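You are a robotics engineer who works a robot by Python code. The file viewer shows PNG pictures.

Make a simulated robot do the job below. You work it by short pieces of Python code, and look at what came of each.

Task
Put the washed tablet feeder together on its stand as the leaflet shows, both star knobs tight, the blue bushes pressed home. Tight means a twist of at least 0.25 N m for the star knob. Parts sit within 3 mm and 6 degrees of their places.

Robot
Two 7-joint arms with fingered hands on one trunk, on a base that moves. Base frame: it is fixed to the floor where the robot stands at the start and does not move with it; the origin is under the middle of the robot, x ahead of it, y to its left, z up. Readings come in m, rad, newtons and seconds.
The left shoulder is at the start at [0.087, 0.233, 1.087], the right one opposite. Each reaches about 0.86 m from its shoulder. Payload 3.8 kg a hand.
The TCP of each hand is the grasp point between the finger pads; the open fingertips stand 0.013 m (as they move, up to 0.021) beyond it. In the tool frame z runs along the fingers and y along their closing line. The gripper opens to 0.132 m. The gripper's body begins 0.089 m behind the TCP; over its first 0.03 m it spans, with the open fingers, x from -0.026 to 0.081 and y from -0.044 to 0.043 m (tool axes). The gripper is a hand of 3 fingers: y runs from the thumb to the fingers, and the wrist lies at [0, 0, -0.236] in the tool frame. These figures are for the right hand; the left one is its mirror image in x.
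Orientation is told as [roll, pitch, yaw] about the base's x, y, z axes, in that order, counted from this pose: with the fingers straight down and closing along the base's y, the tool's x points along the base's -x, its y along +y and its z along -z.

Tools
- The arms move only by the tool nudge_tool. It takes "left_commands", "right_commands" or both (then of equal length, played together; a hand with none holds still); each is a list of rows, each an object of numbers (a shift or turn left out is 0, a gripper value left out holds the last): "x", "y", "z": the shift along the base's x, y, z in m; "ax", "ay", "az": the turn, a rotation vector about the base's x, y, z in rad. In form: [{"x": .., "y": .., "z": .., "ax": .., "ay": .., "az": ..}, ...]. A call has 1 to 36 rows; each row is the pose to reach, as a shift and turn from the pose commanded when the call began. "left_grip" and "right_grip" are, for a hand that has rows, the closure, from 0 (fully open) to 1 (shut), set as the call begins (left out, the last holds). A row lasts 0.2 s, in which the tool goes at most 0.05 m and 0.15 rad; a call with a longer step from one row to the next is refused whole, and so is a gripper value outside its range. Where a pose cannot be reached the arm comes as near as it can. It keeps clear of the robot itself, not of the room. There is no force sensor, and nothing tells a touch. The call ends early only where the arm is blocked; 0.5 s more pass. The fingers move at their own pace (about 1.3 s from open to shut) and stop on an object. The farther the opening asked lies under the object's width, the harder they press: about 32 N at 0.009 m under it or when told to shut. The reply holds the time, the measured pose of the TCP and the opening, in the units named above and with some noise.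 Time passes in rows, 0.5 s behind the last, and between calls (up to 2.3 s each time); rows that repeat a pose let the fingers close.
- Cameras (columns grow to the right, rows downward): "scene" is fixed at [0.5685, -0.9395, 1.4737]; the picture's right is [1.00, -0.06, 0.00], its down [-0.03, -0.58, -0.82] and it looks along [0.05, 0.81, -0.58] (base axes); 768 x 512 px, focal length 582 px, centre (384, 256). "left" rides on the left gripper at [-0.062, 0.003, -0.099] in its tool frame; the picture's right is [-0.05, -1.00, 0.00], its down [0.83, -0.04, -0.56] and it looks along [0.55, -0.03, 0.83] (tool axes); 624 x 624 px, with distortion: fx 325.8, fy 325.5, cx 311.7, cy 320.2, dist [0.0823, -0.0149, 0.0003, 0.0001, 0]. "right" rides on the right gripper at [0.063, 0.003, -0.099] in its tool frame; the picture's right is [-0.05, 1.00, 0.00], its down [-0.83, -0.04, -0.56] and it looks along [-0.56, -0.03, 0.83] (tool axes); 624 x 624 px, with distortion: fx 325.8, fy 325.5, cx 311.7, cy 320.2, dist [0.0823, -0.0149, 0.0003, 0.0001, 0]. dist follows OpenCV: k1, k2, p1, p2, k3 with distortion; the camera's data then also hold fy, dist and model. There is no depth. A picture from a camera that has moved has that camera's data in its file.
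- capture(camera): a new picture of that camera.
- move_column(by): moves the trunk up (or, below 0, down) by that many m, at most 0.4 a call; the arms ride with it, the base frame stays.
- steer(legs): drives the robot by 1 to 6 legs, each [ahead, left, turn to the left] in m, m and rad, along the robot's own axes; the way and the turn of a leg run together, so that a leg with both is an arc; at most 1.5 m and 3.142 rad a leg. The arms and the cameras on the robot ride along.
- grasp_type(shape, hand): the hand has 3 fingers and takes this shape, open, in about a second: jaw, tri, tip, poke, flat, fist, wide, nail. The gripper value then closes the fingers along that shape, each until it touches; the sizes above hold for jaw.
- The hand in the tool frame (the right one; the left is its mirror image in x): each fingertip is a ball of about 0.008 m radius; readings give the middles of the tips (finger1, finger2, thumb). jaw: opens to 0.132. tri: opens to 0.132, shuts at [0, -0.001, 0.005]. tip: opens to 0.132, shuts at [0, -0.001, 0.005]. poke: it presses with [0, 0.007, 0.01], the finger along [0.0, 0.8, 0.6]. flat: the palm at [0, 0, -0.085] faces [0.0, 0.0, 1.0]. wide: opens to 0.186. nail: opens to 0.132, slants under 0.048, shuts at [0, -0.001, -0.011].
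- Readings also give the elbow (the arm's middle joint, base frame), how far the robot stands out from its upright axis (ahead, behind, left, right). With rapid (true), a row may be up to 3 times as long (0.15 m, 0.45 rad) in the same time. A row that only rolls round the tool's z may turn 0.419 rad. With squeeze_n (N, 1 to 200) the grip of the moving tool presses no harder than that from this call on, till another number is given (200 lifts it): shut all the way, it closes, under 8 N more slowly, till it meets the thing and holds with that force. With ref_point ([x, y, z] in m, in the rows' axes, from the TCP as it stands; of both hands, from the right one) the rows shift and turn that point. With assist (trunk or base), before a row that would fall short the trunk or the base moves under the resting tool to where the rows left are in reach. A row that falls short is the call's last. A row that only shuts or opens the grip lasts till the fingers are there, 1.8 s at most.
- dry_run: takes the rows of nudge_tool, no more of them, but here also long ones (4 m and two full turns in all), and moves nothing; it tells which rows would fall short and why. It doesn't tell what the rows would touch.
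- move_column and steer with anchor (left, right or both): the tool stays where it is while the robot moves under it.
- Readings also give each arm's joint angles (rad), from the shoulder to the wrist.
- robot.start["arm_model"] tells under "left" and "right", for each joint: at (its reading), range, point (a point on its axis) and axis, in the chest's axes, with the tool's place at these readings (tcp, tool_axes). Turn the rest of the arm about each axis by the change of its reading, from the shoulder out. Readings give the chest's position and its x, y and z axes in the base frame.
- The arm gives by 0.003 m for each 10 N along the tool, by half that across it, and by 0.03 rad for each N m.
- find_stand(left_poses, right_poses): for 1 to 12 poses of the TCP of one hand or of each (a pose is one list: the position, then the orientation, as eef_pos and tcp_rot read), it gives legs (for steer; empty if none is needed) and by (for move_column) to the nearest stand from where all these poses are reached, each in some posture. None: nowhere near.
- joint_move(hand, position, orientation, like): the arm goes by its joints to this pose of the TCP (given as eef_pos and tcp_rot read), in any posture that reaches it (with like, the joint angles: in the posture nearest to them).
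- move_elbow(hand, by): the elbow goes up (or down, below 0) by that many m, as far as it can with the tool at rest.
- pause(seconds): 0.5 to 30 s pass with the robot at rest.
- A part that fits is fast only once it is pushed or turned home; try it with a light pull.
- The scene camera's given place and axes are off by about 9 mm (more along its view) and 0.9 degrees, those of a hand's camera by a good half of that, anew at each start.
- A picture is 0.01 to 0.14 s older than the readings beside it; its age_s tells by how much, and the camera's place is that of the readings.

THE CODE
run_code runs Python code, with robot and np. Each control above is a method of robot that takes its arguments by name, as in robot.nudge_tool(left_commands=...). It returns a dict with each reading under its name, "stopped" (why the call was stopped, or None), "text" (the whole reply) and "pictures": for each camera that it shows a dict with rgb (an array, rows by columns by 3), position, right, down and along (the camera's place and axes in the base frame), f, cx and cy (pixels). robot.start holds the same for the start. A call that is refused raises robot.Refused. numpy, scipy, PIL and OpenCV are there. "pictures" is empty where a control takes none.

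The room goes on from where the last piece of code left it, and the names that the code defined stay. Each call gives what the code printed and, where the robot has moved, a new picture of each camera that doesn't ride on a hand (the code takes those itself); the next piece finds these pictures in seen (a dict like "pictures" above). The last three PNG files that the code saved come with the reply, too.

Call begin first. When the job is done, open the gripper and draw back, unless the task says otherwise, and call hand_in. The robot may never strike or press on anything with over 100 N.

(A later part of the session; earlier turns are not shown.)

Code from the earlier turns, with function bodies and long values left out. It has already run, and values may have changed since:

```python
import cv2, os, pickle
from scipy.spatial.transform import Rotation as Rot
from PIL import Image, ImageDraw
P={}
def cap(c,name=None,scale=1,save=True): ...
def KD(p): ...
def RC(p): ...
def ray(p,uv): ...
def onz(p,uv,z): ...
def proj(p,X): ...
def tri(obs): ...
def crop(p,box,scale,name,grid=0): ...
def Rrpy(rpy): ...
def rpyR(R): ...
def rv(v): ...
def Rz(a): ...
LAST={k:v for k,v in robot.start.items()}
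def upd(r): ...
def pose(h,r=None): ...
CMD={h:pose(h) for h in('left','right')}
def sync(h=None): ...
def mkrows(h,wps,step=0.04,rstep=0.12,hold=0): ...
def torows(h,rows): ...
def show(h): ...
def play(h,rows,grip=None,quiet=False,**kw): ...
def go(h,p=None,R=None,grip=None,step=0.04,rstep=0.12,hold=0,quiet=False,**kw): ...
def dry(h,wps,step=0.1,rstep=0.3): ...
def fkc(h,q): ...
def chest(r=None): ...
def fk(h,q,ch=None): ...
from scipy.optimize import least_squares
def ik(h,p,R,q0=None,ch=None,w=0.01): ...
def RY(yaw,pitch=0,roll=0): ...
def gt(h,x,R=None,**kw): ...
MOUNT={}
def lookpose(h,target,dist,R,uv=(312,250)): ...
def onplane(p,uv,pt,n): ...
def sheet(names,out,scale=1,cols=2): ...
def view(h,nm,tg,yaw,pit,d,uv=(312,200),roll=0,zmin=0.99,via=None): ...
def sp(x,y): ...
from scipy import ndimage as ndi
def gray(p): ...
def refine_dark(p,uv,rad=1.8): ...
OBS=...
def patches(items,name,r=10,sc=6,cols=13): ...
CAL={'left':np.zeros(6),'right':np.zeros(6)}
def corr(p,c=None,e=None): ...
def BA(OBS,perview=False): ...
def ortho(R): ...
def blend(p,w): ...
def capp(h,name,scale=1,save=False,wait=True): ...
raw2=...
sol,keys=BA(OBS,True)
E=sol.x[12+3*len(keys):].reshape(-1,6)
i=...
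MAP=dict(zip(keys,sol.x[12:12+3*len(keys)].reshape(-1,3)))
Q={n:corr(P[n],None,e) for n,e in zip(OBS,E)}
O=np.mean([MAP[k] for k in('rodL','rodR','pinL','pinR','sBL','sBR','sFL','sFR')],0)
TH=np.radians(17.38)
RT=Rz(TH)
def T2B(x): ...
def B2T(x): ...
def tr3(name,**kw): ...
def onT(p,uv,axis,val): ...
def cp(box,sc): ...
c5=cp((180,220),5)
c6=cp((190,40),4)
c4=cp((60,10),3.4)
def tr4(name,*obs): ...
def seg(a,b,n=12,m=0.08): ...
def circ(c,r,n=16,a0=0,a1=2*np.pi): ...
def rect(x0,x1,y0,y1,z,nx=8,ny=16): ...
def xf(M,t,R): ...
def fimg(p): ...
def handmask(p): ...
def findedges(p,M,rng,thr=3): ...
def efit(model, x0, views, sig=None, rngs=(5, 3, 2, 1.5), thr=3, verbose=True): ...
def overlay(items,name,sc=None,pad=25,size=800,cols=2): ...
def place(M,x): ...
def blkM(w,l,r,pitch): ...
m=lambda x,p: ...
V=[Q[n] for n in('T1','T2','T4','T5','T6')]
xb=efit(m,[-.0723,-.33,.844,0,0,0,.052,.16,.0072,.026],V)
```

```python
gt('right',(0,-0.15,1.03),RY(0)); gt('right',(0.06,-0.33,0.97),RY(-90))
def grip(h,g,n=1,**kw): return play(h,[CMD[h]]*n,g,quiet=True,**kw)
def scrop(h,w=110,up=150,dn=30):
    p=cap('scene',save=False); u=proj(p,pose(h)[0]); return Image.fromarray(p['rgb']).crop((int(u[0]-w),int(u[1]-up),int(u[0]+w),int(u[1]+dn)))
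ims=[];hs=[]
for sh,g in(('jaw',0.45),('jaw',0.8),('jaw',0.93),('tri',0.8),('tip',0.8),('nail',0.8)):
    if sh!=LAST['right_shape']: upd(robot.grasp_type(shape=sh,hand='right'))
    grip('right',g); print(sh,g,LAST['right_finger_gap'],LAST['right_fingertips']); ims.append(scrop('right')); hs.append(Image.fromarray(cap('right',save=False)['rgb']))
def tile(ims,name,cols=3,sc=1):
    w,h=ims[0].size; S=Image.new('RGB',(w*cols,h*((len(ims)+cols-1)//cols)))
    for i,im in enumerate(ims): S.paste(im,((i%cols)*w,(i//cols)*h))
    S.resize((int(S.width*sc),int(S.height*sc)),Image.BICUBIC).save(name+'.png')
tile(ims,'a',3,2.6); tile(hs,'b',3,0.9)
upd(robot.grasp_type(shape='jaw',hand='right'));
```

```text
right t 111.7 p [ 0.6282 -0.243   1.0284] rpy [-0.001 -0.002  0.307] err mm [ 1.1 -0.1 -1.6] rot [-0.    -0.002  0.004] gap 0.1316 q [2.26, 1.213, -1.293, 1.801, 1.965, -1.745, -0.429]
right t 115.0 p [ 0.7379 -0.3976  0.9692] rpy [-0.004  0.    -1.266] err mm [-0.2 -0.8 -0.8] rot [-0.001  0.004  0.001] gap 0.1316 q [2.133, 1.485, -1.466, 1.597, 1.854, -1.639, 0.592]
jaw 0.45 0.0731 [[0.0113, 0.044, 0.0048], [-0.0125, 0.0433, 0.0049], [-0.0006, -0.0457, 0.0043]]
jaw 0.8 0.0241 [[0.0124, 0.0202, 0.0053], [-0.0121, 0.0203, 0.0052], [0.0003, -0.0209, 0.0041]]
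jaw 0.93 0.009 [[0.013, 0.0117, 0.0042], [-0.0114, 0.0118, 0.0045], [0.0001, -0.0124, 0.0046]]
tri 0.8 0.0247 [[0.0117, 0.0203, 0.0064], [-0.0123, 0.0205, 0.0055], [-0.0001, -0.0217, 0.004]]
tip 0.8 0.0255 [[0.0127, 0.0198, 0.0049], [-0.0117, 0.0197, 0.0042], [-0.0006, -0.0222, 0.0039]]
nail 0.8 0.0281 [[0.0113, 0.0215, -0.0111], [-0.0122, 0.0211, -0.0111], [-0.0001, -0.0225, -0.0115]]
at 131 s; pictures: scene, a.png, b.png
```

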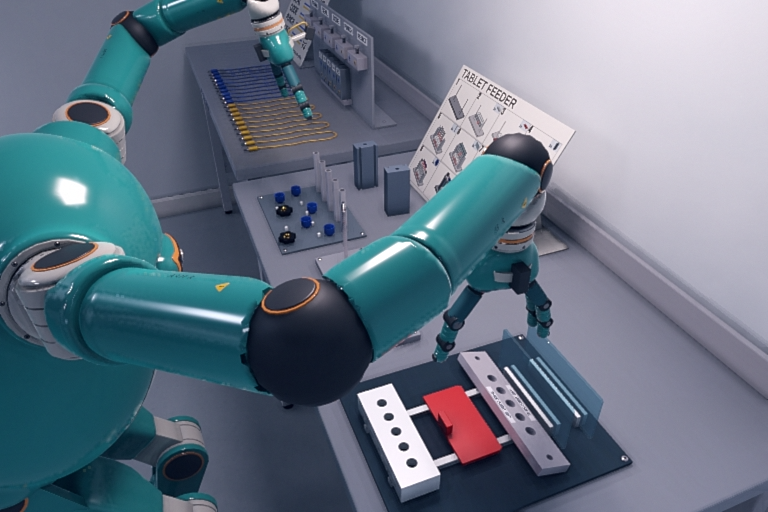

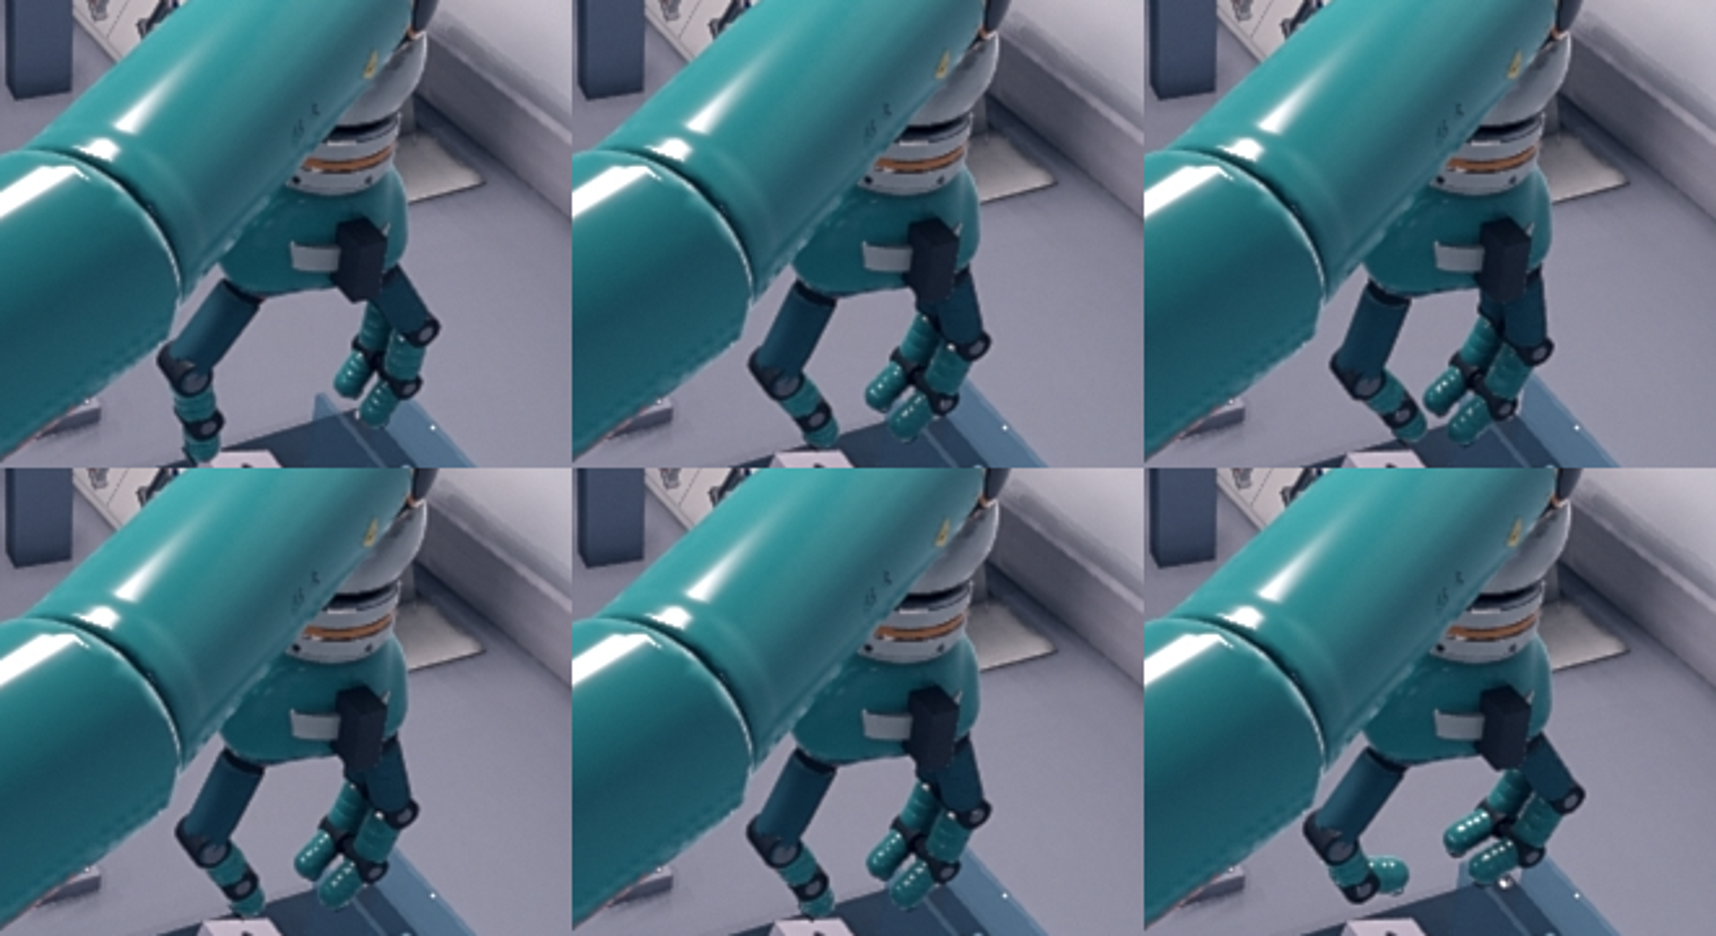

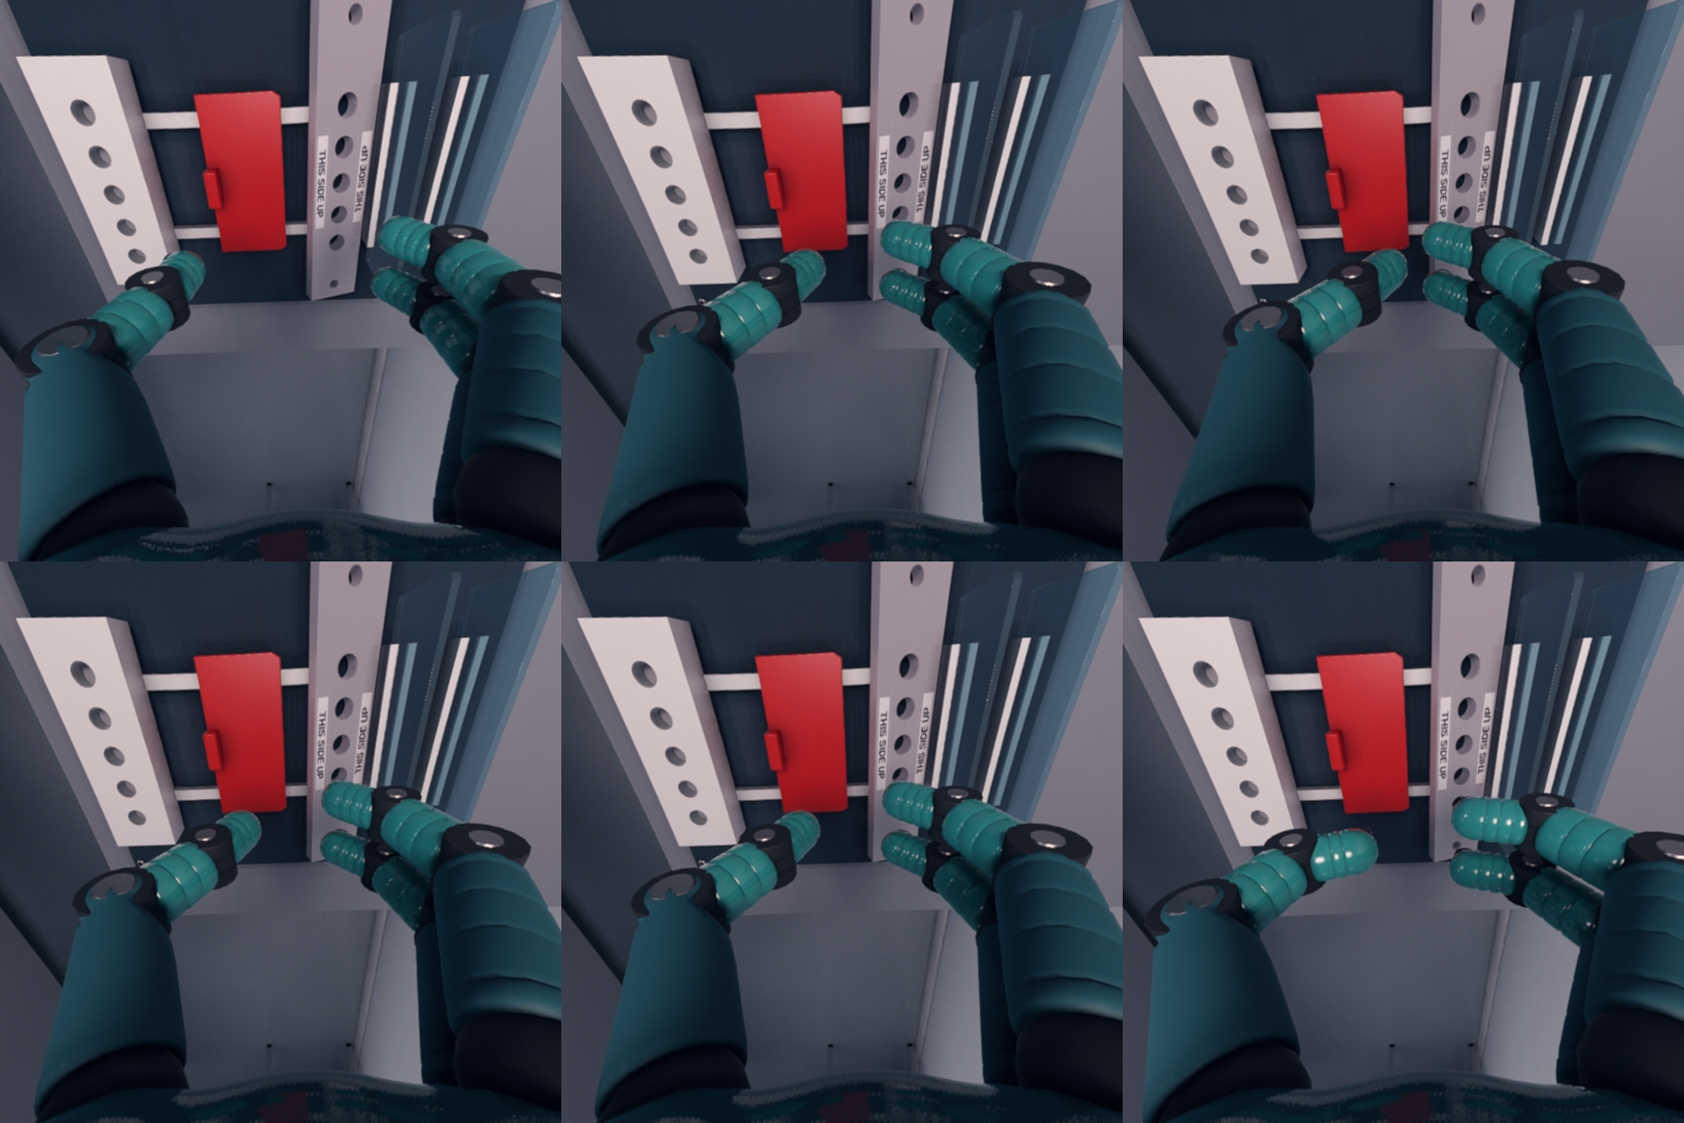

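```python
def TB(M): return xf(M,O,RT)
def cyl(a,b,r,p,n=12,m=0.05):
    # a,b base frame; silhouette lines
    a=np.array(a,float);b=np.array(b,float); d=(b-a)/np.linalg.norm(b-a); c=p['position']-a; c-=d*(c@d); D=np.linalg.norm(c); c/=D; s=np.cross(d,c)
    k=min(r/D,.99); out=[]
    for sg in(1,-1):
        o=r*(k*c+sg*np.sqrt(1-k*k)*s); out.append(seg(a+o,b+o,n,m))
    return np.vstack(out)
SV=[Q[n] for n in('R1','R2','R3','R4','R5','R6','R7','R8','R9','L3','L4','L5','L6','L9','L10')]
m=lambda x,p: TB(rect(x[0],x[1],x[2],x[3],x[4],8,20))
xs=efit(m,[-.05,.05,-.1385,.1385,.8135],SV,rngs=(2.5,2,1.5),thr=2)
overlay([(p,m(xs,p)) for p in [SV[i] for i in(0,4,6,13)]],'a')
m2=lambda x,p: np.vstack([cyl(T2B([x[0],x[1],.83]),T2B([x[0],x[1],.948]),x[4],p),cyl(T2B([x[2],x[3],.83]),T2B([x[2],x[3],.948]),x[4],p),TB(circ((x[0],x[1],x[5]),x[4],10)),TB(circ((x[2],x[3],x[5]),x[4],10))])
xr=efit(m2,[0,.097,0,-.097,.004,.951],SV,rngs=(2,1.5),thr=2)
overlay([(p,m2(xr,p)) for p in [SV[i] for i in(0,4,6,8)]],'b')
xt=efit(m,[-.114,.212,-.463,-.197,.8065],[Q[n] for n in('T1','T2','T3','T4','T5','T6','R3','L5','L9')],rngs=(3,2,1.5))
xl=efit(m,[-.105,.075,.194,.447,.8055],[Q[n] for n in('L1','L2','L7','L8','L12','R8','R9','L10')],rngs=(3,2,1.5),thr=2)
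```

```text
n 808 med 0.16 in 0.97 x mm [ -51.9   52.  -140.1  140.3  812.3] sd [0.03 0.03 0.05 0.04 0.07]
n 917 med 0.56 in 0.53 x mm [  0.2  97.1   0.  -97.2   3.7 951. ] sd [0.04 0.04 0.04 0.04 0.02 0.07]
n 375 med 0.4 in 0.7 x mm [-115.4  214.7 -465.2 -195.5  804.5] sd [0.06 0.09 0.11 0.08 0.11]
n 319 med 0.43 in 0.61 x mm [-106.2   76.2  192.8  447.5  805.3] sd [0.07 0.05 0.16 0.12 0.15]
at 131 s; pictures: a.png, b.png
```

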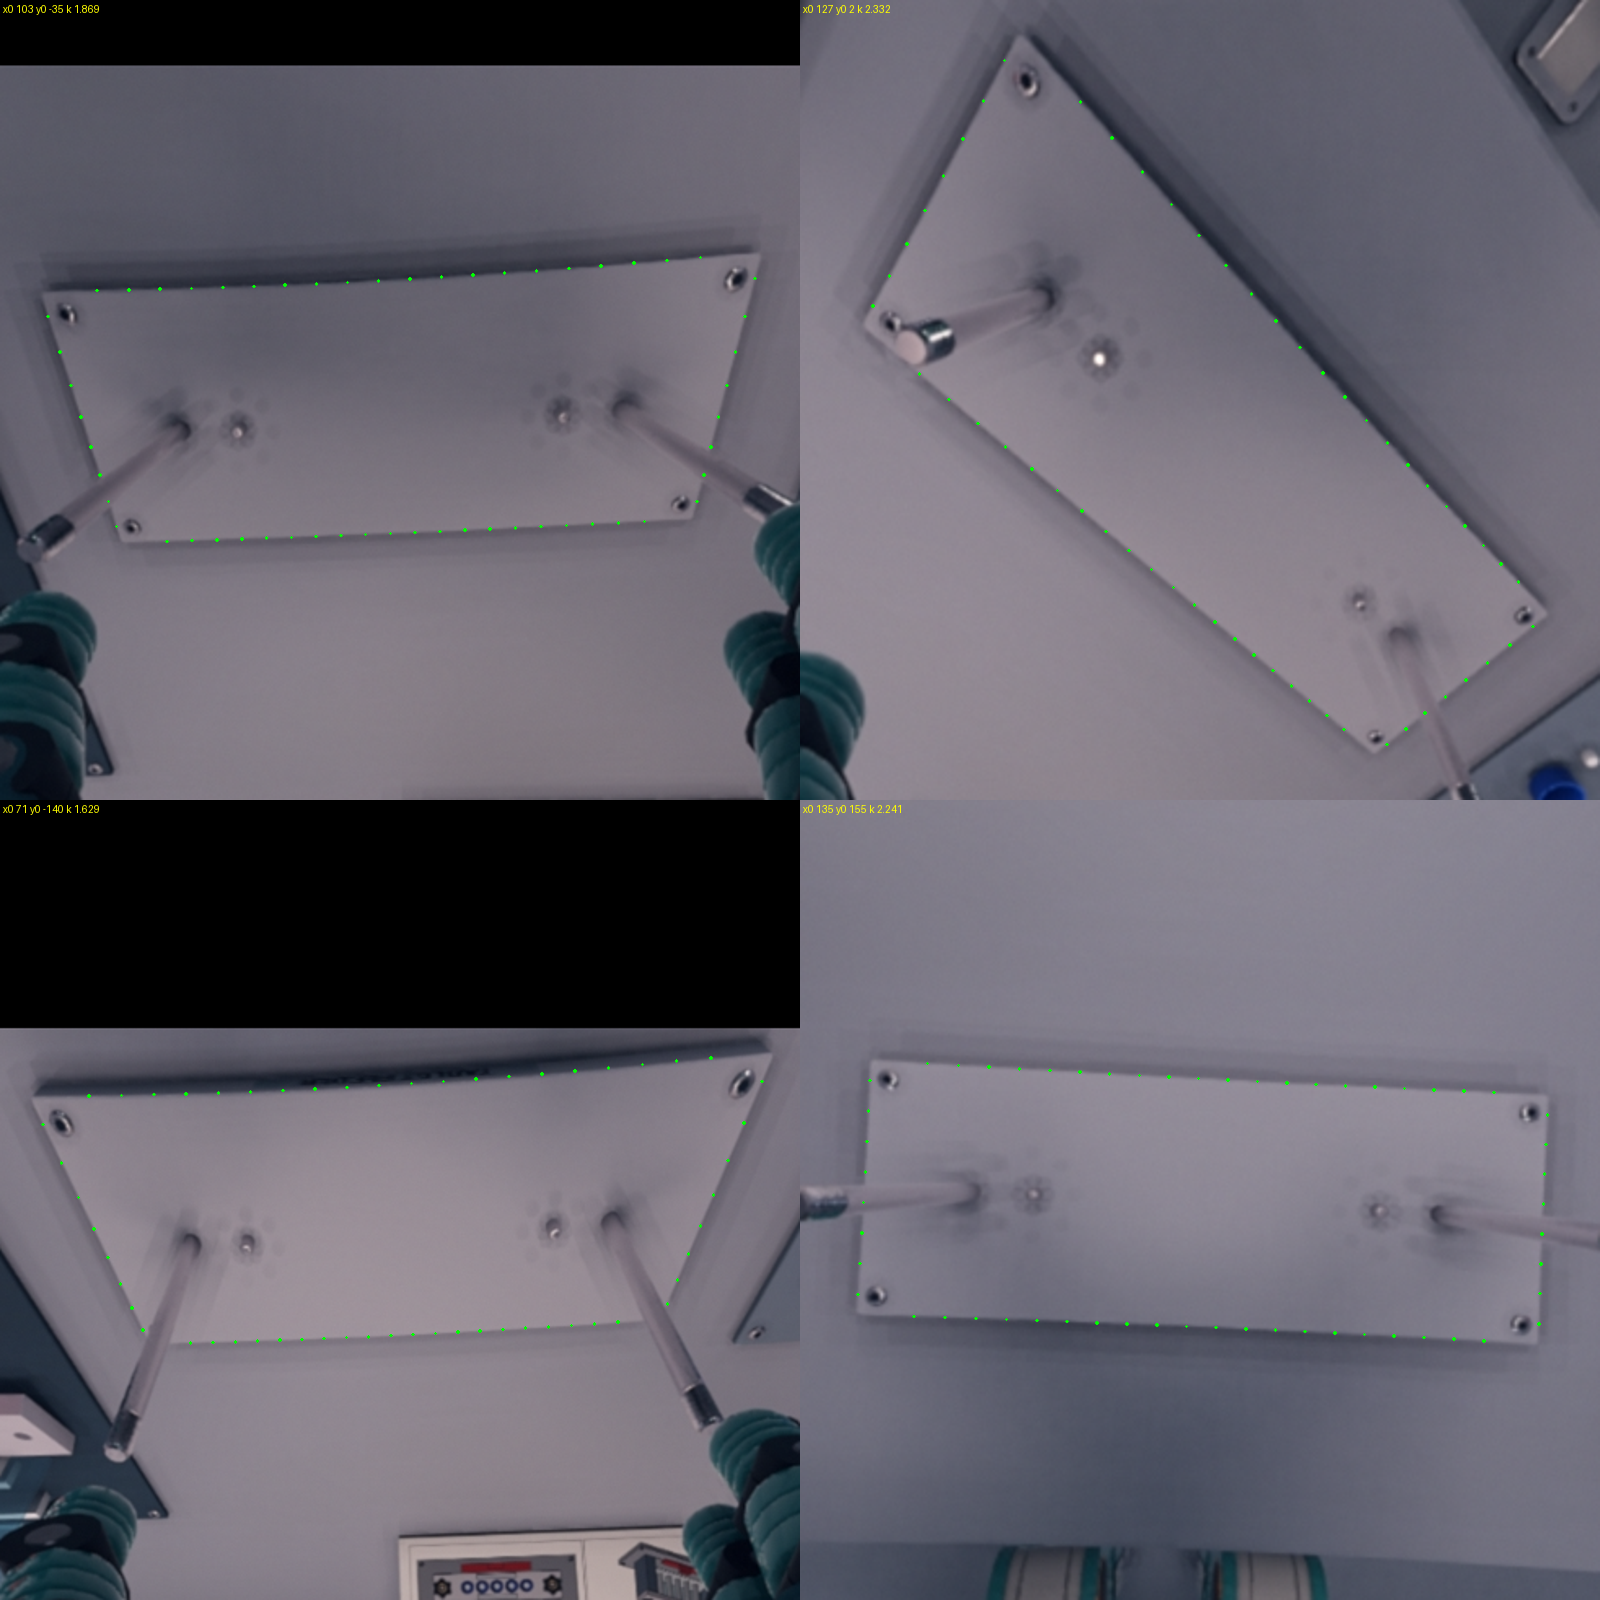

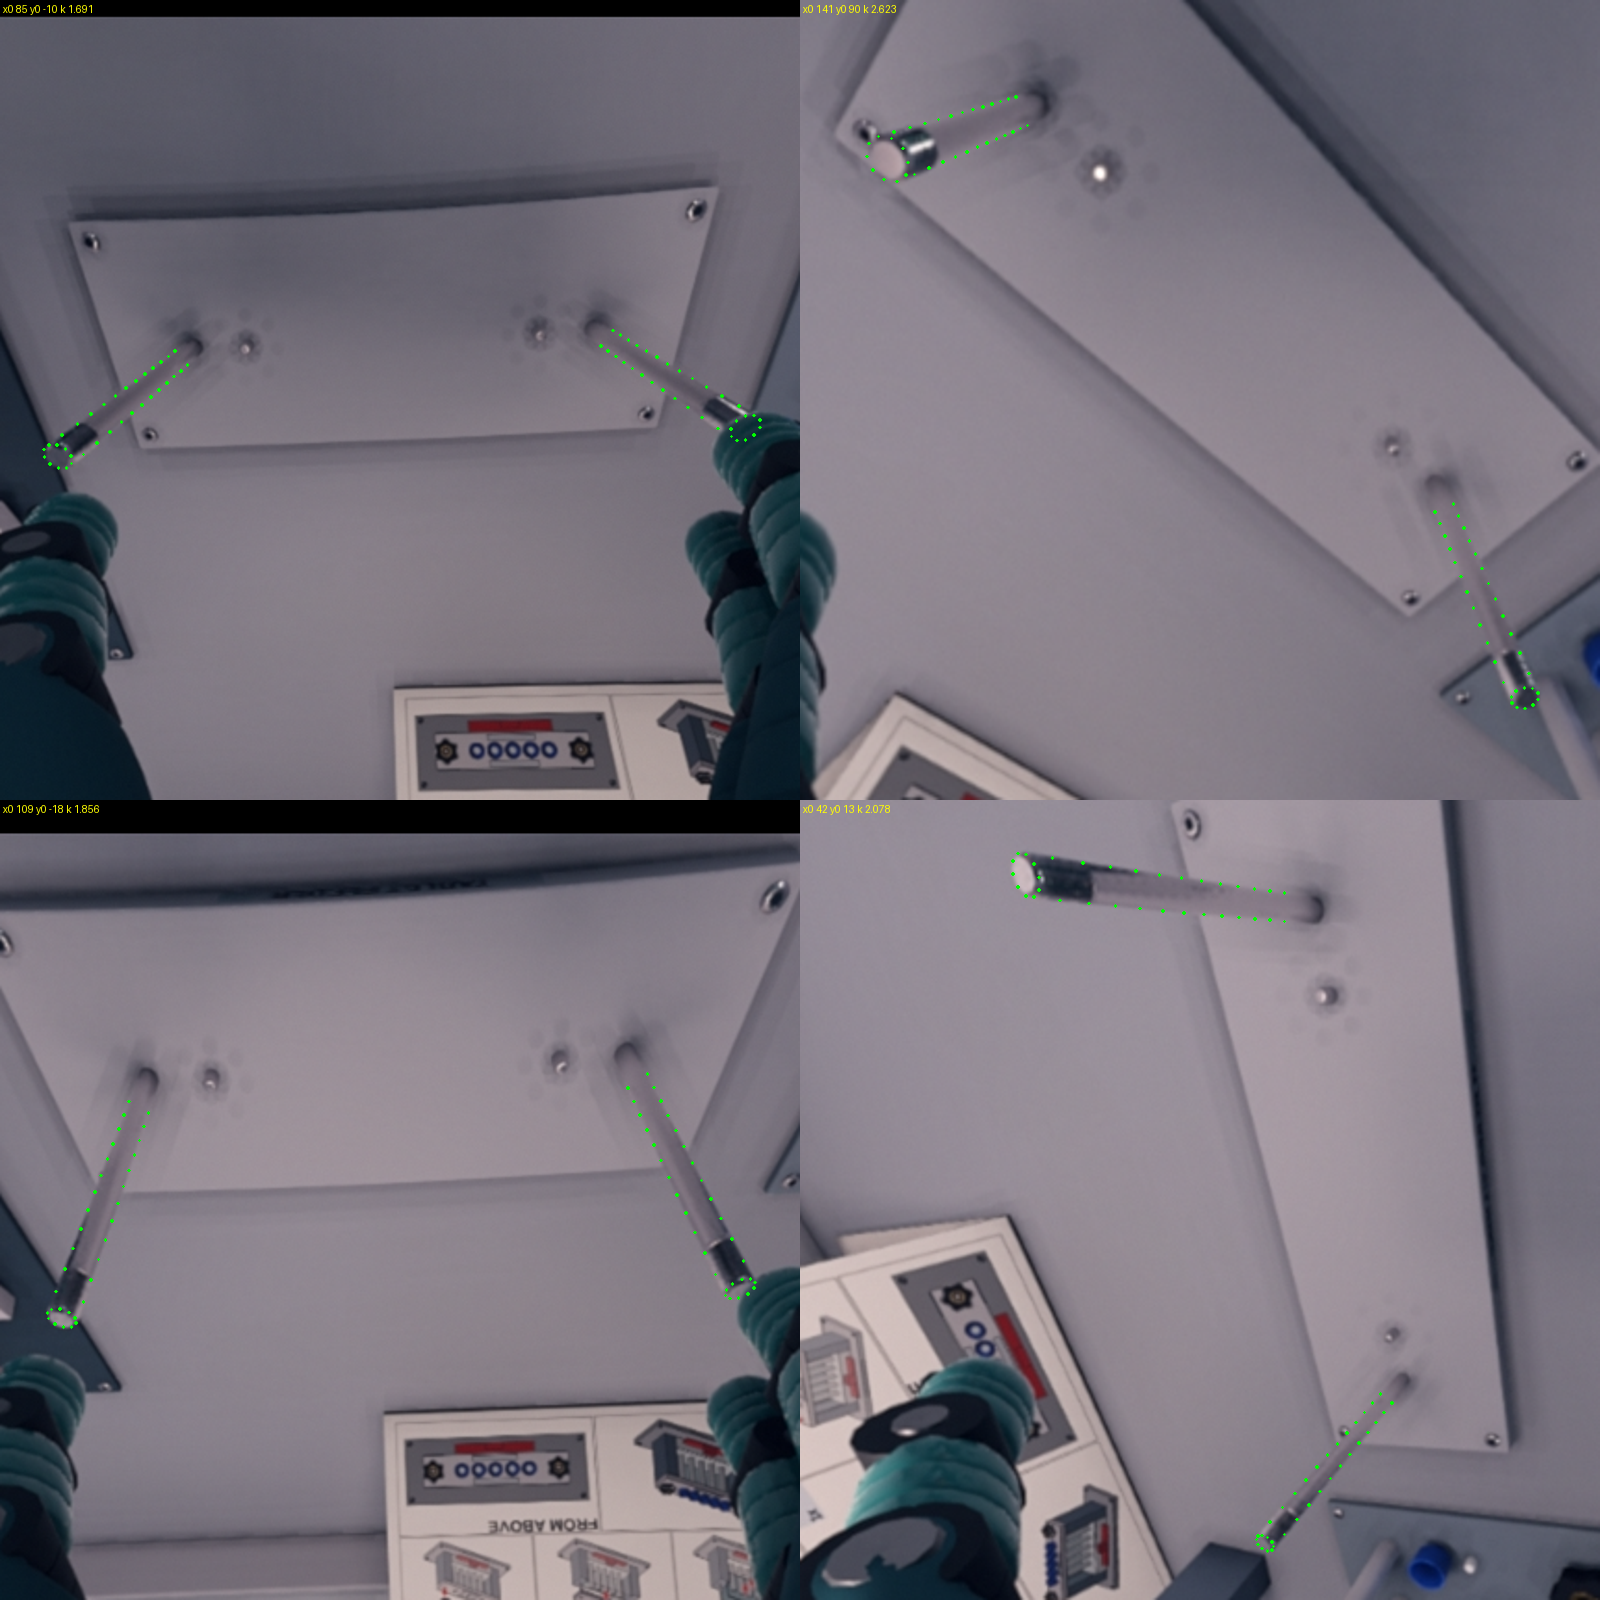

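```python
def showT(h):
    p,R=pose(h); print(h,'T',B2T(p),'cmd',B2T(CMD[h][0]),'rot err',np.round(Rot.from_matrix(RT.T@R@CMD[h][1].T@RT).as_rotvec(),3),'gap',LAST[h+'_finger_gap'],'tips',np.round(np.array(LAST[h+'_fingertips'])*1000,1).tolist())
def mv(h,x,R=None,**kw):
    r=gt(h,x,R,quiet=True,**kw); showT(h); return r
mv('right',(-0.0724,-0.330,0.90),RY(-90),grip=0.44)
mv('right',(-0.0724,-0.330,0.838),step=0.015)
p=capp('right','g0',2,True)
```

```text
right T [-0.073  -0.3305  0.9025] cmd [-0.0724 -0.33    0.9   ] rot err [-0.002 -0.001  0.004] gap 0.0805 tips [[11.6, 46.0, 5.1], [-12.6, 46.0, 5.3], [-1.0, -47.9, 3.8]]
right T [-0.0728 -0.3314  0.8384] cmd [-0.0724 -0.33    0.838 ] rot err [-0.001  0.002  0.005] gap 0.0744 tips [[12.7, 45.5, 4.8], [-11.3, 45.3, 5.4], [0.1, -45.4, 3.4]]
at 134 s; pictures: scene, g0.png
```

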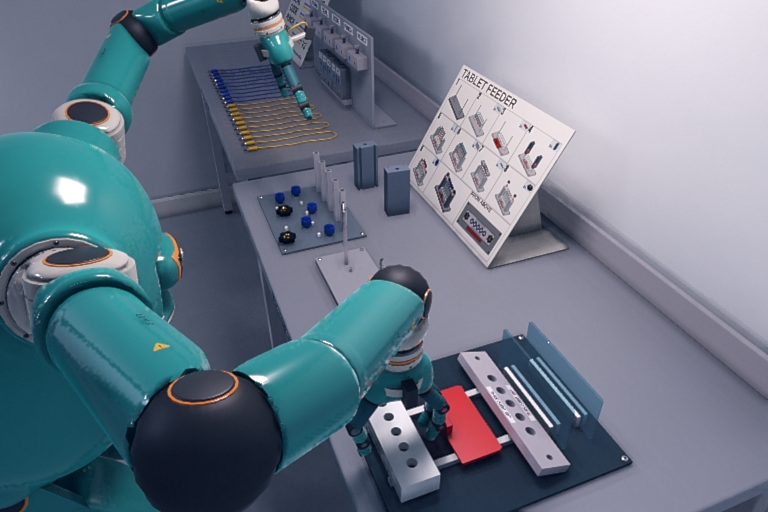

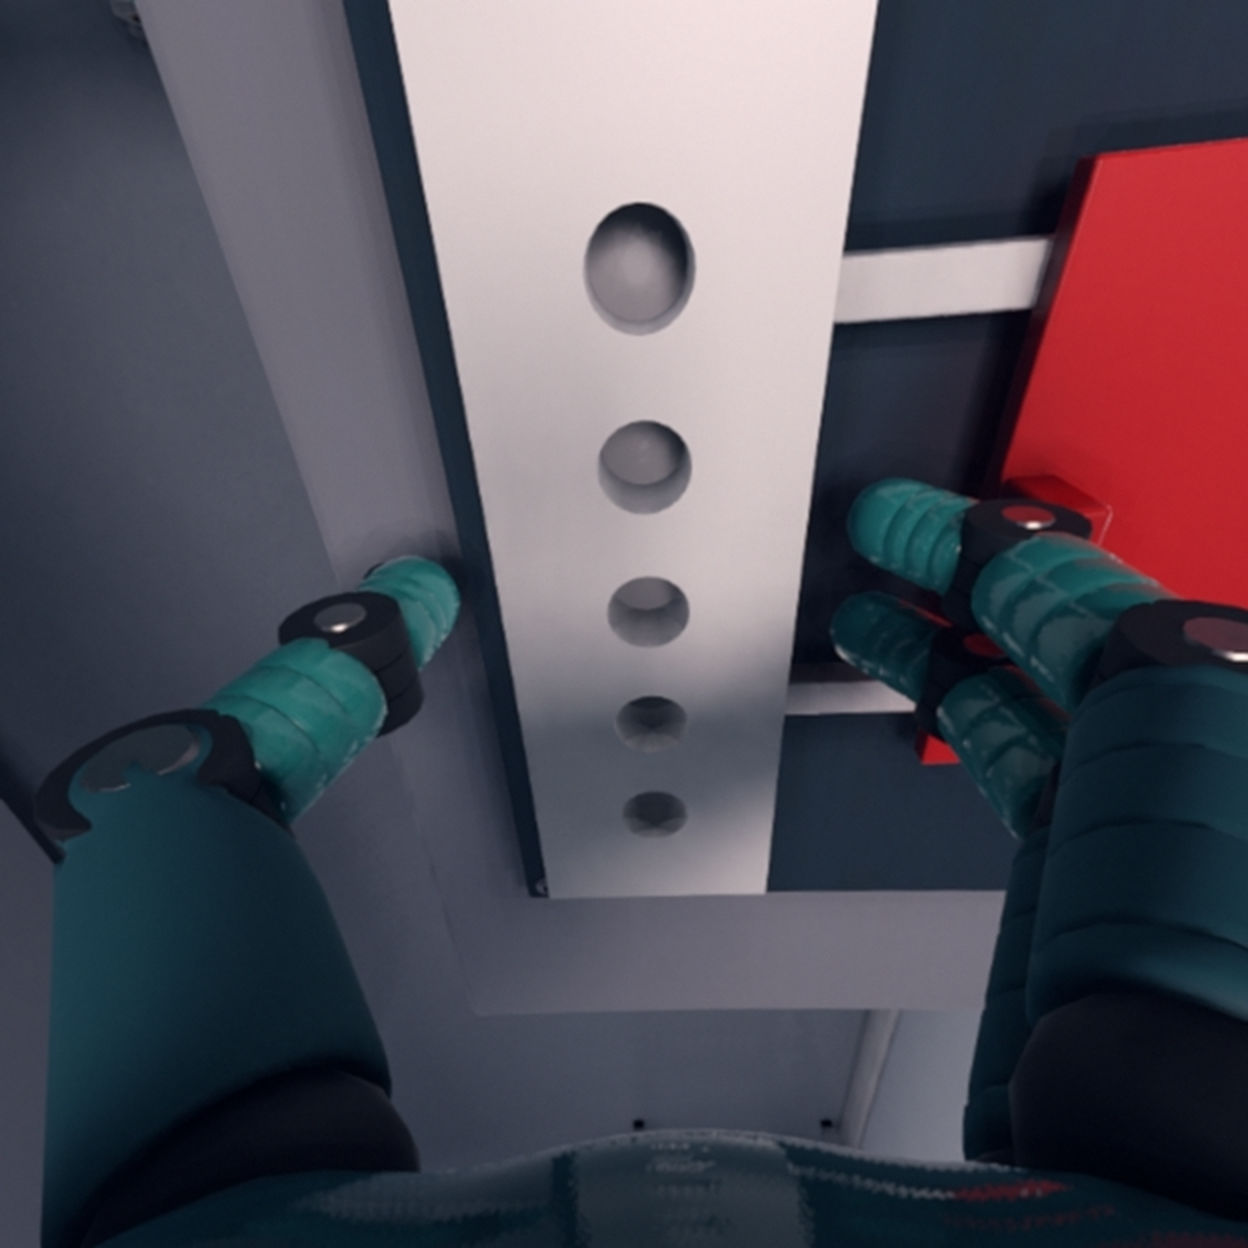

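```python
BLK=blkM(.0522,.1603,.0072,.026)
def toolOf(q):
    # tool pose that goes with a corrected camera
    t,Rm=MOUNT[q['h']]; c=CAL[q['h']]; t2=t+Rm@c[:3]; R2=Rm@rv(c[3:]); R=RC(q)@R2.T; return q['position']-R@t2,R
def inhand(q,x):
    pp,RR=toolOf(q); return RR.T@(T2B(x[:3])-pp),RR.T@RT@rv(x[3:6])
def objx(q,ih):
    pp,RR=toolOf(q) if isinstance(q,dict) else q
    return np.r_[B2T(pp+RR@ih[0]),Rot.from_matrix(RT.T@RR@ih[1]).as_rotvec()]
mB=lambda x,p: place(BLK,x)
q=corr(P['g0']); x=efit(mB,xb[:6],[q]); ih=inhand(q,x); print(ih[0])
grip('right',1,squeeze_n=25); showT('right')
q=corr(capp('right','g1')); x=efit(mB,objx(q,ih),[q]); ih=inhand(q,x); print(ih[0])
mv('right',(-0.0724,-0.330,0.868),step=0.01)
q=corr(capp('right','g2')); x=efit(mB,objx(q,ih),[q]); ih=inhand(q,x); print(ih[0])
overlay([(q,mB(x,q))],'a',size=1000)
```

```text
n 115 med 0.13 in 0.92 x mm [ -72.7 -329.1  844.9    2.    -1.5   -2.2] sd [0.03 0.04 0.07 1.07 4.03 0.56]
[ 0.0018 -0.0002 -0.0068]
right T [-0.0719 -0.3316  0.838 ] cmd [-0.0724 -0.33    0.838 ] rot err [-0.003  0.002  0.005] gap 0.0465 tips [[11.5, 31.6, 5.4], [-12.3, 32.1, 5.2], [0.5, -30.9, 4.4]]
n 110 med 0.15 in 0.92 x mm [ -71.7 -329.   845.     2.1    2.5   -1.5] sd [0.03 0.04 0.07 1.03 3.98 0.54]
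[ 0.0019  0.0003 -0.0073]
right T [-0.0728 -0.3312  0.8682] cmd [-0.0724 -0.33    0.868 ] rot err [-0.003  0.004  0.005] gap 0.0465 tips [[11.5, 31.6, 5.4], [-12.3, 32.1, 5.2], [0.5, -30.9, 4.4]]
n 111 med 0.14 in 0.95 x mm [ -72.7 -329.1  875.3    0.1    3.8   -0.8] sd [0.03 0.05 0.07 1.04 4.08 0.55]
[ 0.0019  0.0004 -0.0072]
at 138 s; pictures: scene, a.png
```

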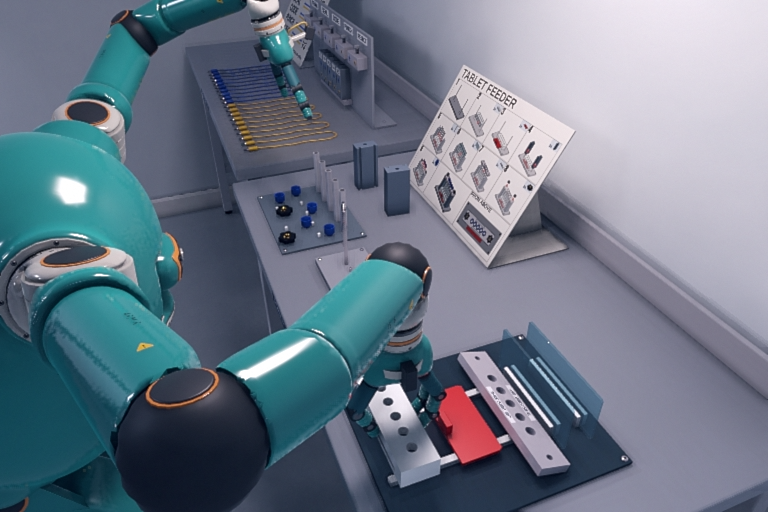

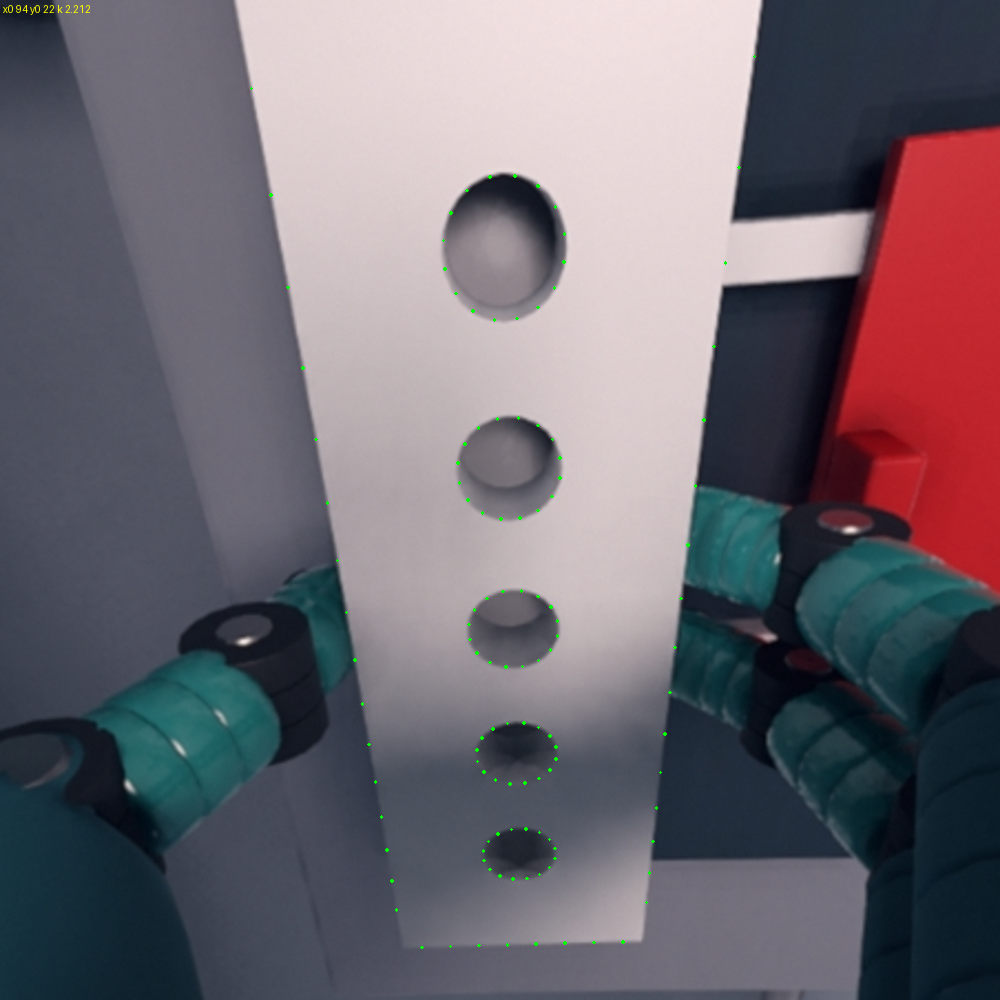

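```python
ZS=0.8123
PLATE=TB(rect(-.0519,.052,-.1401,.1403,ZS,14,40))
def box(x0,x1,y0,y1,z0,z1): return np.array([[a,b,c,0,0,1] for a in(x0,x1) for b in(y0,y1) for c in(z0,z1)],float)
def dense(B):
    C=B[:,:3]; return np.vstack([C[i]+(C[j]-C[i])*np.linspace(0,1,8)[:,None] for i in range(len(C)) for j in range(i)])
def occl(p,boxes,grow=3):
    m=np.zeros(p['rgb'].shape[:2],np.uint8)
    for B in boxes:
        X=dense(B); Xc=(X-p['position'])@RC(p); X=X[(Xc[:,2]>0.01)&(np.hypot(Xc[:,0],Xc[:,1])<1.9*Xc[:,2])]
        if len(X)<3: continue
        cv2.fillConvexPoly(m,cv2.convexHull(np.round(proj(p,X)).astype(np.int32)),1)
    return ndi.binary_dilation(m>0,iterations=grow)
def fingermask(p):
    f=fimg(p); m=(f[1]>f[0]*1.5+6)&(f[2]<f[1]*1.3+3); m=ndi.binary_opening(m,iterations=1)
    return ndi.binary_dilation(ndi.binary_closing(m,iterations=8),iterations=5)
def shift(q,e):
    q2=dict(q); q2['position']=q['position']+RT@e[:3]; q2['right'],q2['down'],q2['along']=(rv(RT@e[3:6])@RC(q)).T; return q2
def locate(q,model,boxes=(),sig=(.0008,)*3+(.002,)*3,rngs=(4,2.5,1.5),thr=2,verbose=True):
    q=dict(q); fimg(q); q.pop('_m',None); q['_m']=handmask(q)|occl(q,boxes); e=np.zeros(6)
    M=model(q) if callable(model) else model
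    for rng in rngs:
        E,nn,ok=findedges(shift(q,e),M,rng,thr)
        f=lambda e: np.r_[((proj(shift(q,e),M[:,:3])-E)*nn).sum(1)[ok]/0.6,e/np.array(sig)]
        so=least_squares(f,e,loss='cauchy',f_scale=max(1,rng/1.5),x_scale=1e-3); e=so.x
    r=so.fun[:-6]*.6
    if verbose: print('loc n',len(r),'med',round(float(np.median(np.abs(r))),2),'e',np.round(e*1000,1),'sd',np.round(np.sqrt(np.diag(np.linalg.inv(so.jac.T@so.jac)))*1000,2))
    q2=shift(q,e); q2.pop('_m'); locate.M=M[ok]; return q2
def RODS(p,z0=.85): return np.vstack([cyl(T2B([0,v,z0]),T2B([0,v,.935]),.004,p,8) for v in(.097,-.097)]+[cyl(T2B([0,v,.937]),T2B([0,v,.95]),.0036,p,5) for v in(.097,-.097)])
def toolfor(ih,x):
    R=RT@rv(x[3:6])@ih[1].T; return B2T(T2B(x[:3])-R@ih[0]),R
tp,tR=toolfor(ih,np.array([0,0,ZS+.03,0,0,0])); print(tp)
mv('right',(-0.0724,-0.330,1.0)); mv('right',(tp[0],tp[1],1.0),tR); mv('right',(tp[0],tp[1],0.90),step=0.025)
q=corr(capp('right','g3')); x=efit(mB,objx(q,ih),[q]); ih=inhand(q,x); print(ih[0])
BB=box(-.026,.026,-.08,.08,-.03,0)
q=locate(q,lambda p:np.vstack([PLATE,RODS(p)]),[place(BB,x)]); x=objx(q,ih); print(x*1000)
overlay([(q,np.vstack([mB(x,q),locate.M]))],'a',size=1100)
```

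```text
[-0.0004 -0.0019  0.8351]
right T [-0.0701 -0.3297  1.0003] cmd [-0.0724 -0.33    1.    ] rot err [-0.001  0.004  0.005] gap 0.0467 tips [[11.5, 31.6, 5.4], [-12.3, 32.1, 5.2], [0.5, -30.9, 4.4]]
right T [-0.0006 -0.0015  1.0006] cmd [-0.0004 -0.0019  1.    ] rot err [-0.002  0.     0.002] gap 0.0465 tips [[11.5, 31.6, 5.4], [-12.3, 32.1, 5.2], [0.5, -30.9, 4.4]]
right T [ 0.0005 -0.0027  0.8962] cmd [-0.0004 -0.0019  0.9   ] rot err [ 0.    -0.001 -0.   ] gap 0.0464 tips [[11.5, 31.6, 5.4], [-12.3, 32.1, 5.2], [0.5, -30.9, 4.4]]
n 118 med 0.14 in 0.97 x mm [  0.2  -0.2 904.2  -4.5   3.6   1. ] sd [0.03 0.07 0.09 1.06 4.27 0.59]
[ 0.0019  0.0006 -0.0071]
loc n 44 med 0.11 e [ 0.  -0.2 -0.4  0.3 -0.8  0.3] sd [0.26 0.88 0.89 1.99 1.77 1.01]
[  0.3427  -0.4111 903.7743  -4.1918   2.7996   1.2494]
at 144 s; pictures: scene, a.png
```

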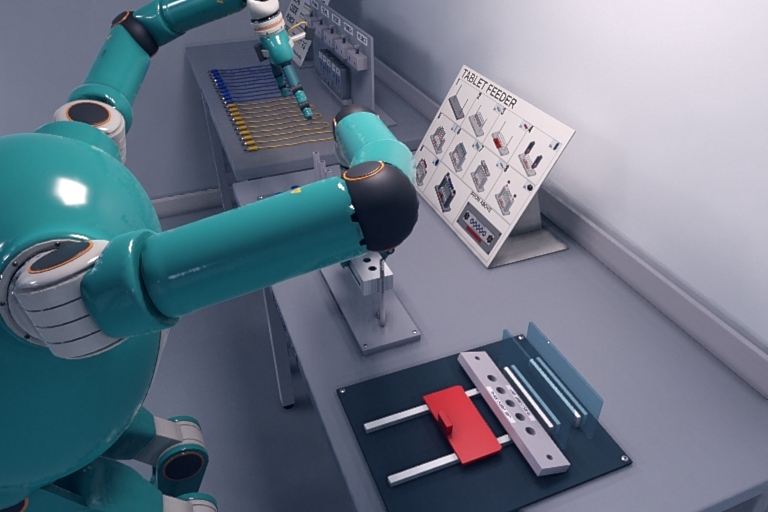

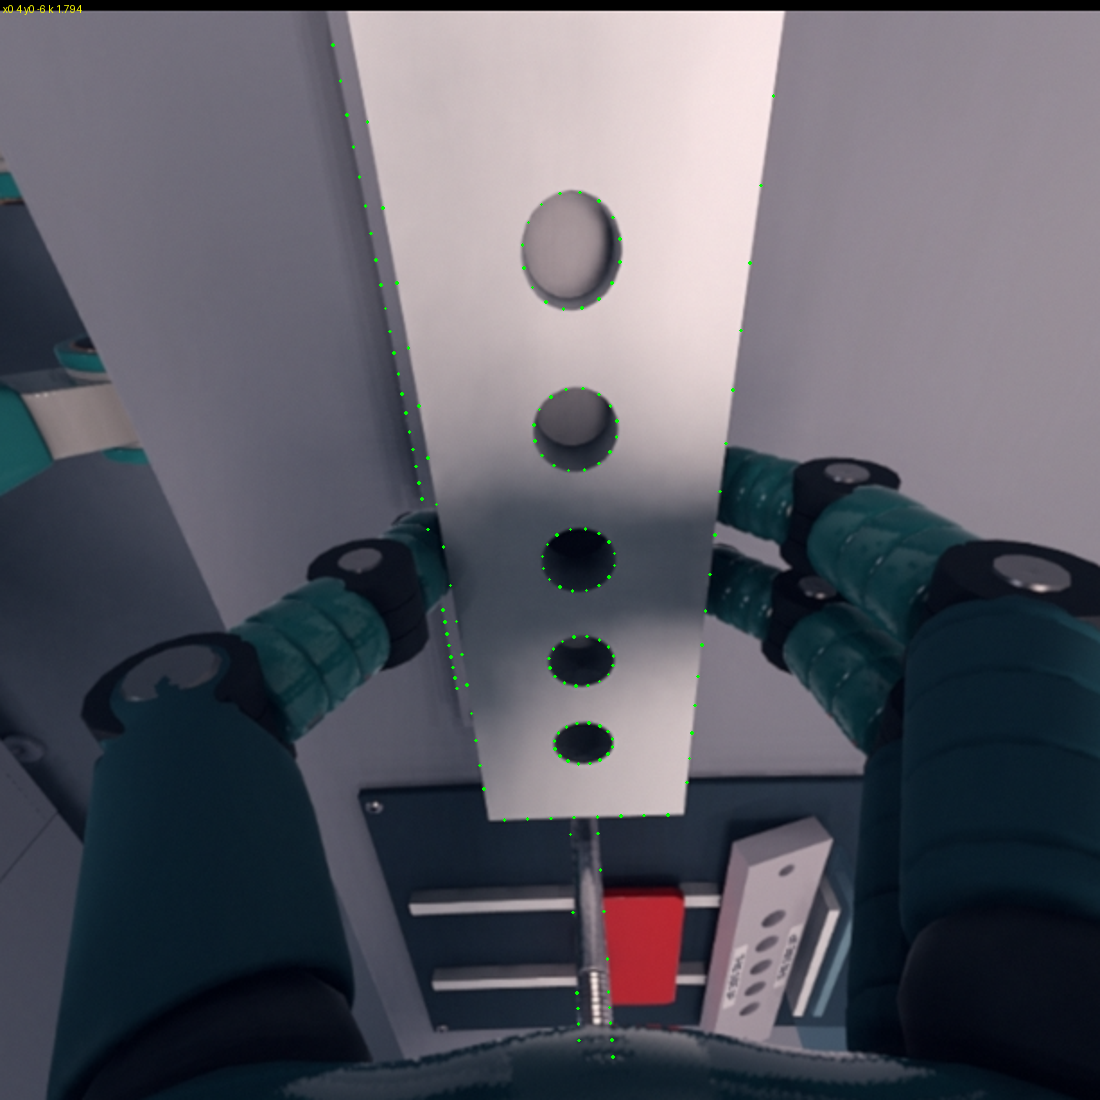

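```python
mv('right',(tp[0],tp[1],0.847),step=0.015)
q=corr(capp('right','g4')); x=efit(mB,objx(q,ih),[q]); ih=inhand(q,x); print(ih[0])
q=locate(q,lambda p:np.vstack([PLATE,RODS(p)]),[place(BB,x)]); x=objx(q,ih); print(x*1000)
overlay([(q,np.vstack([mB(x,q),locate.M]))],'a',size=1100)
```

```text
right T [ 0.0002 -0.0014  0.8459] cmd [-0.0004 -0.0019  0.847 ] rot err [-0.001 -0.002 -0.   ] gap 0.0464 tips [[11.5, 31.6, 5.4], [-12.3, 32.1, 5.2], [0.5, -30.9, 4.4]]
n 113 med 0.15 in 0.89 x mm [  0.9   0.3 853.   -5.7   5.5   0.6] sd [0.03 0.06 0.08 1.08 4.5  0.56]
[ 0.0019  0.0006 -0.007 ]
loc n 65 med 0.09 e [ 0.  -0.5 -1.  -1.9  0.3  0.9] sd [0.2  0.76 0.13 1.56 1.23 0.58]
[  0.972   -0.3553 852.0751  -7.5296   5.8654   1.5057]
at 145 s; pictures: scene, a.png
```

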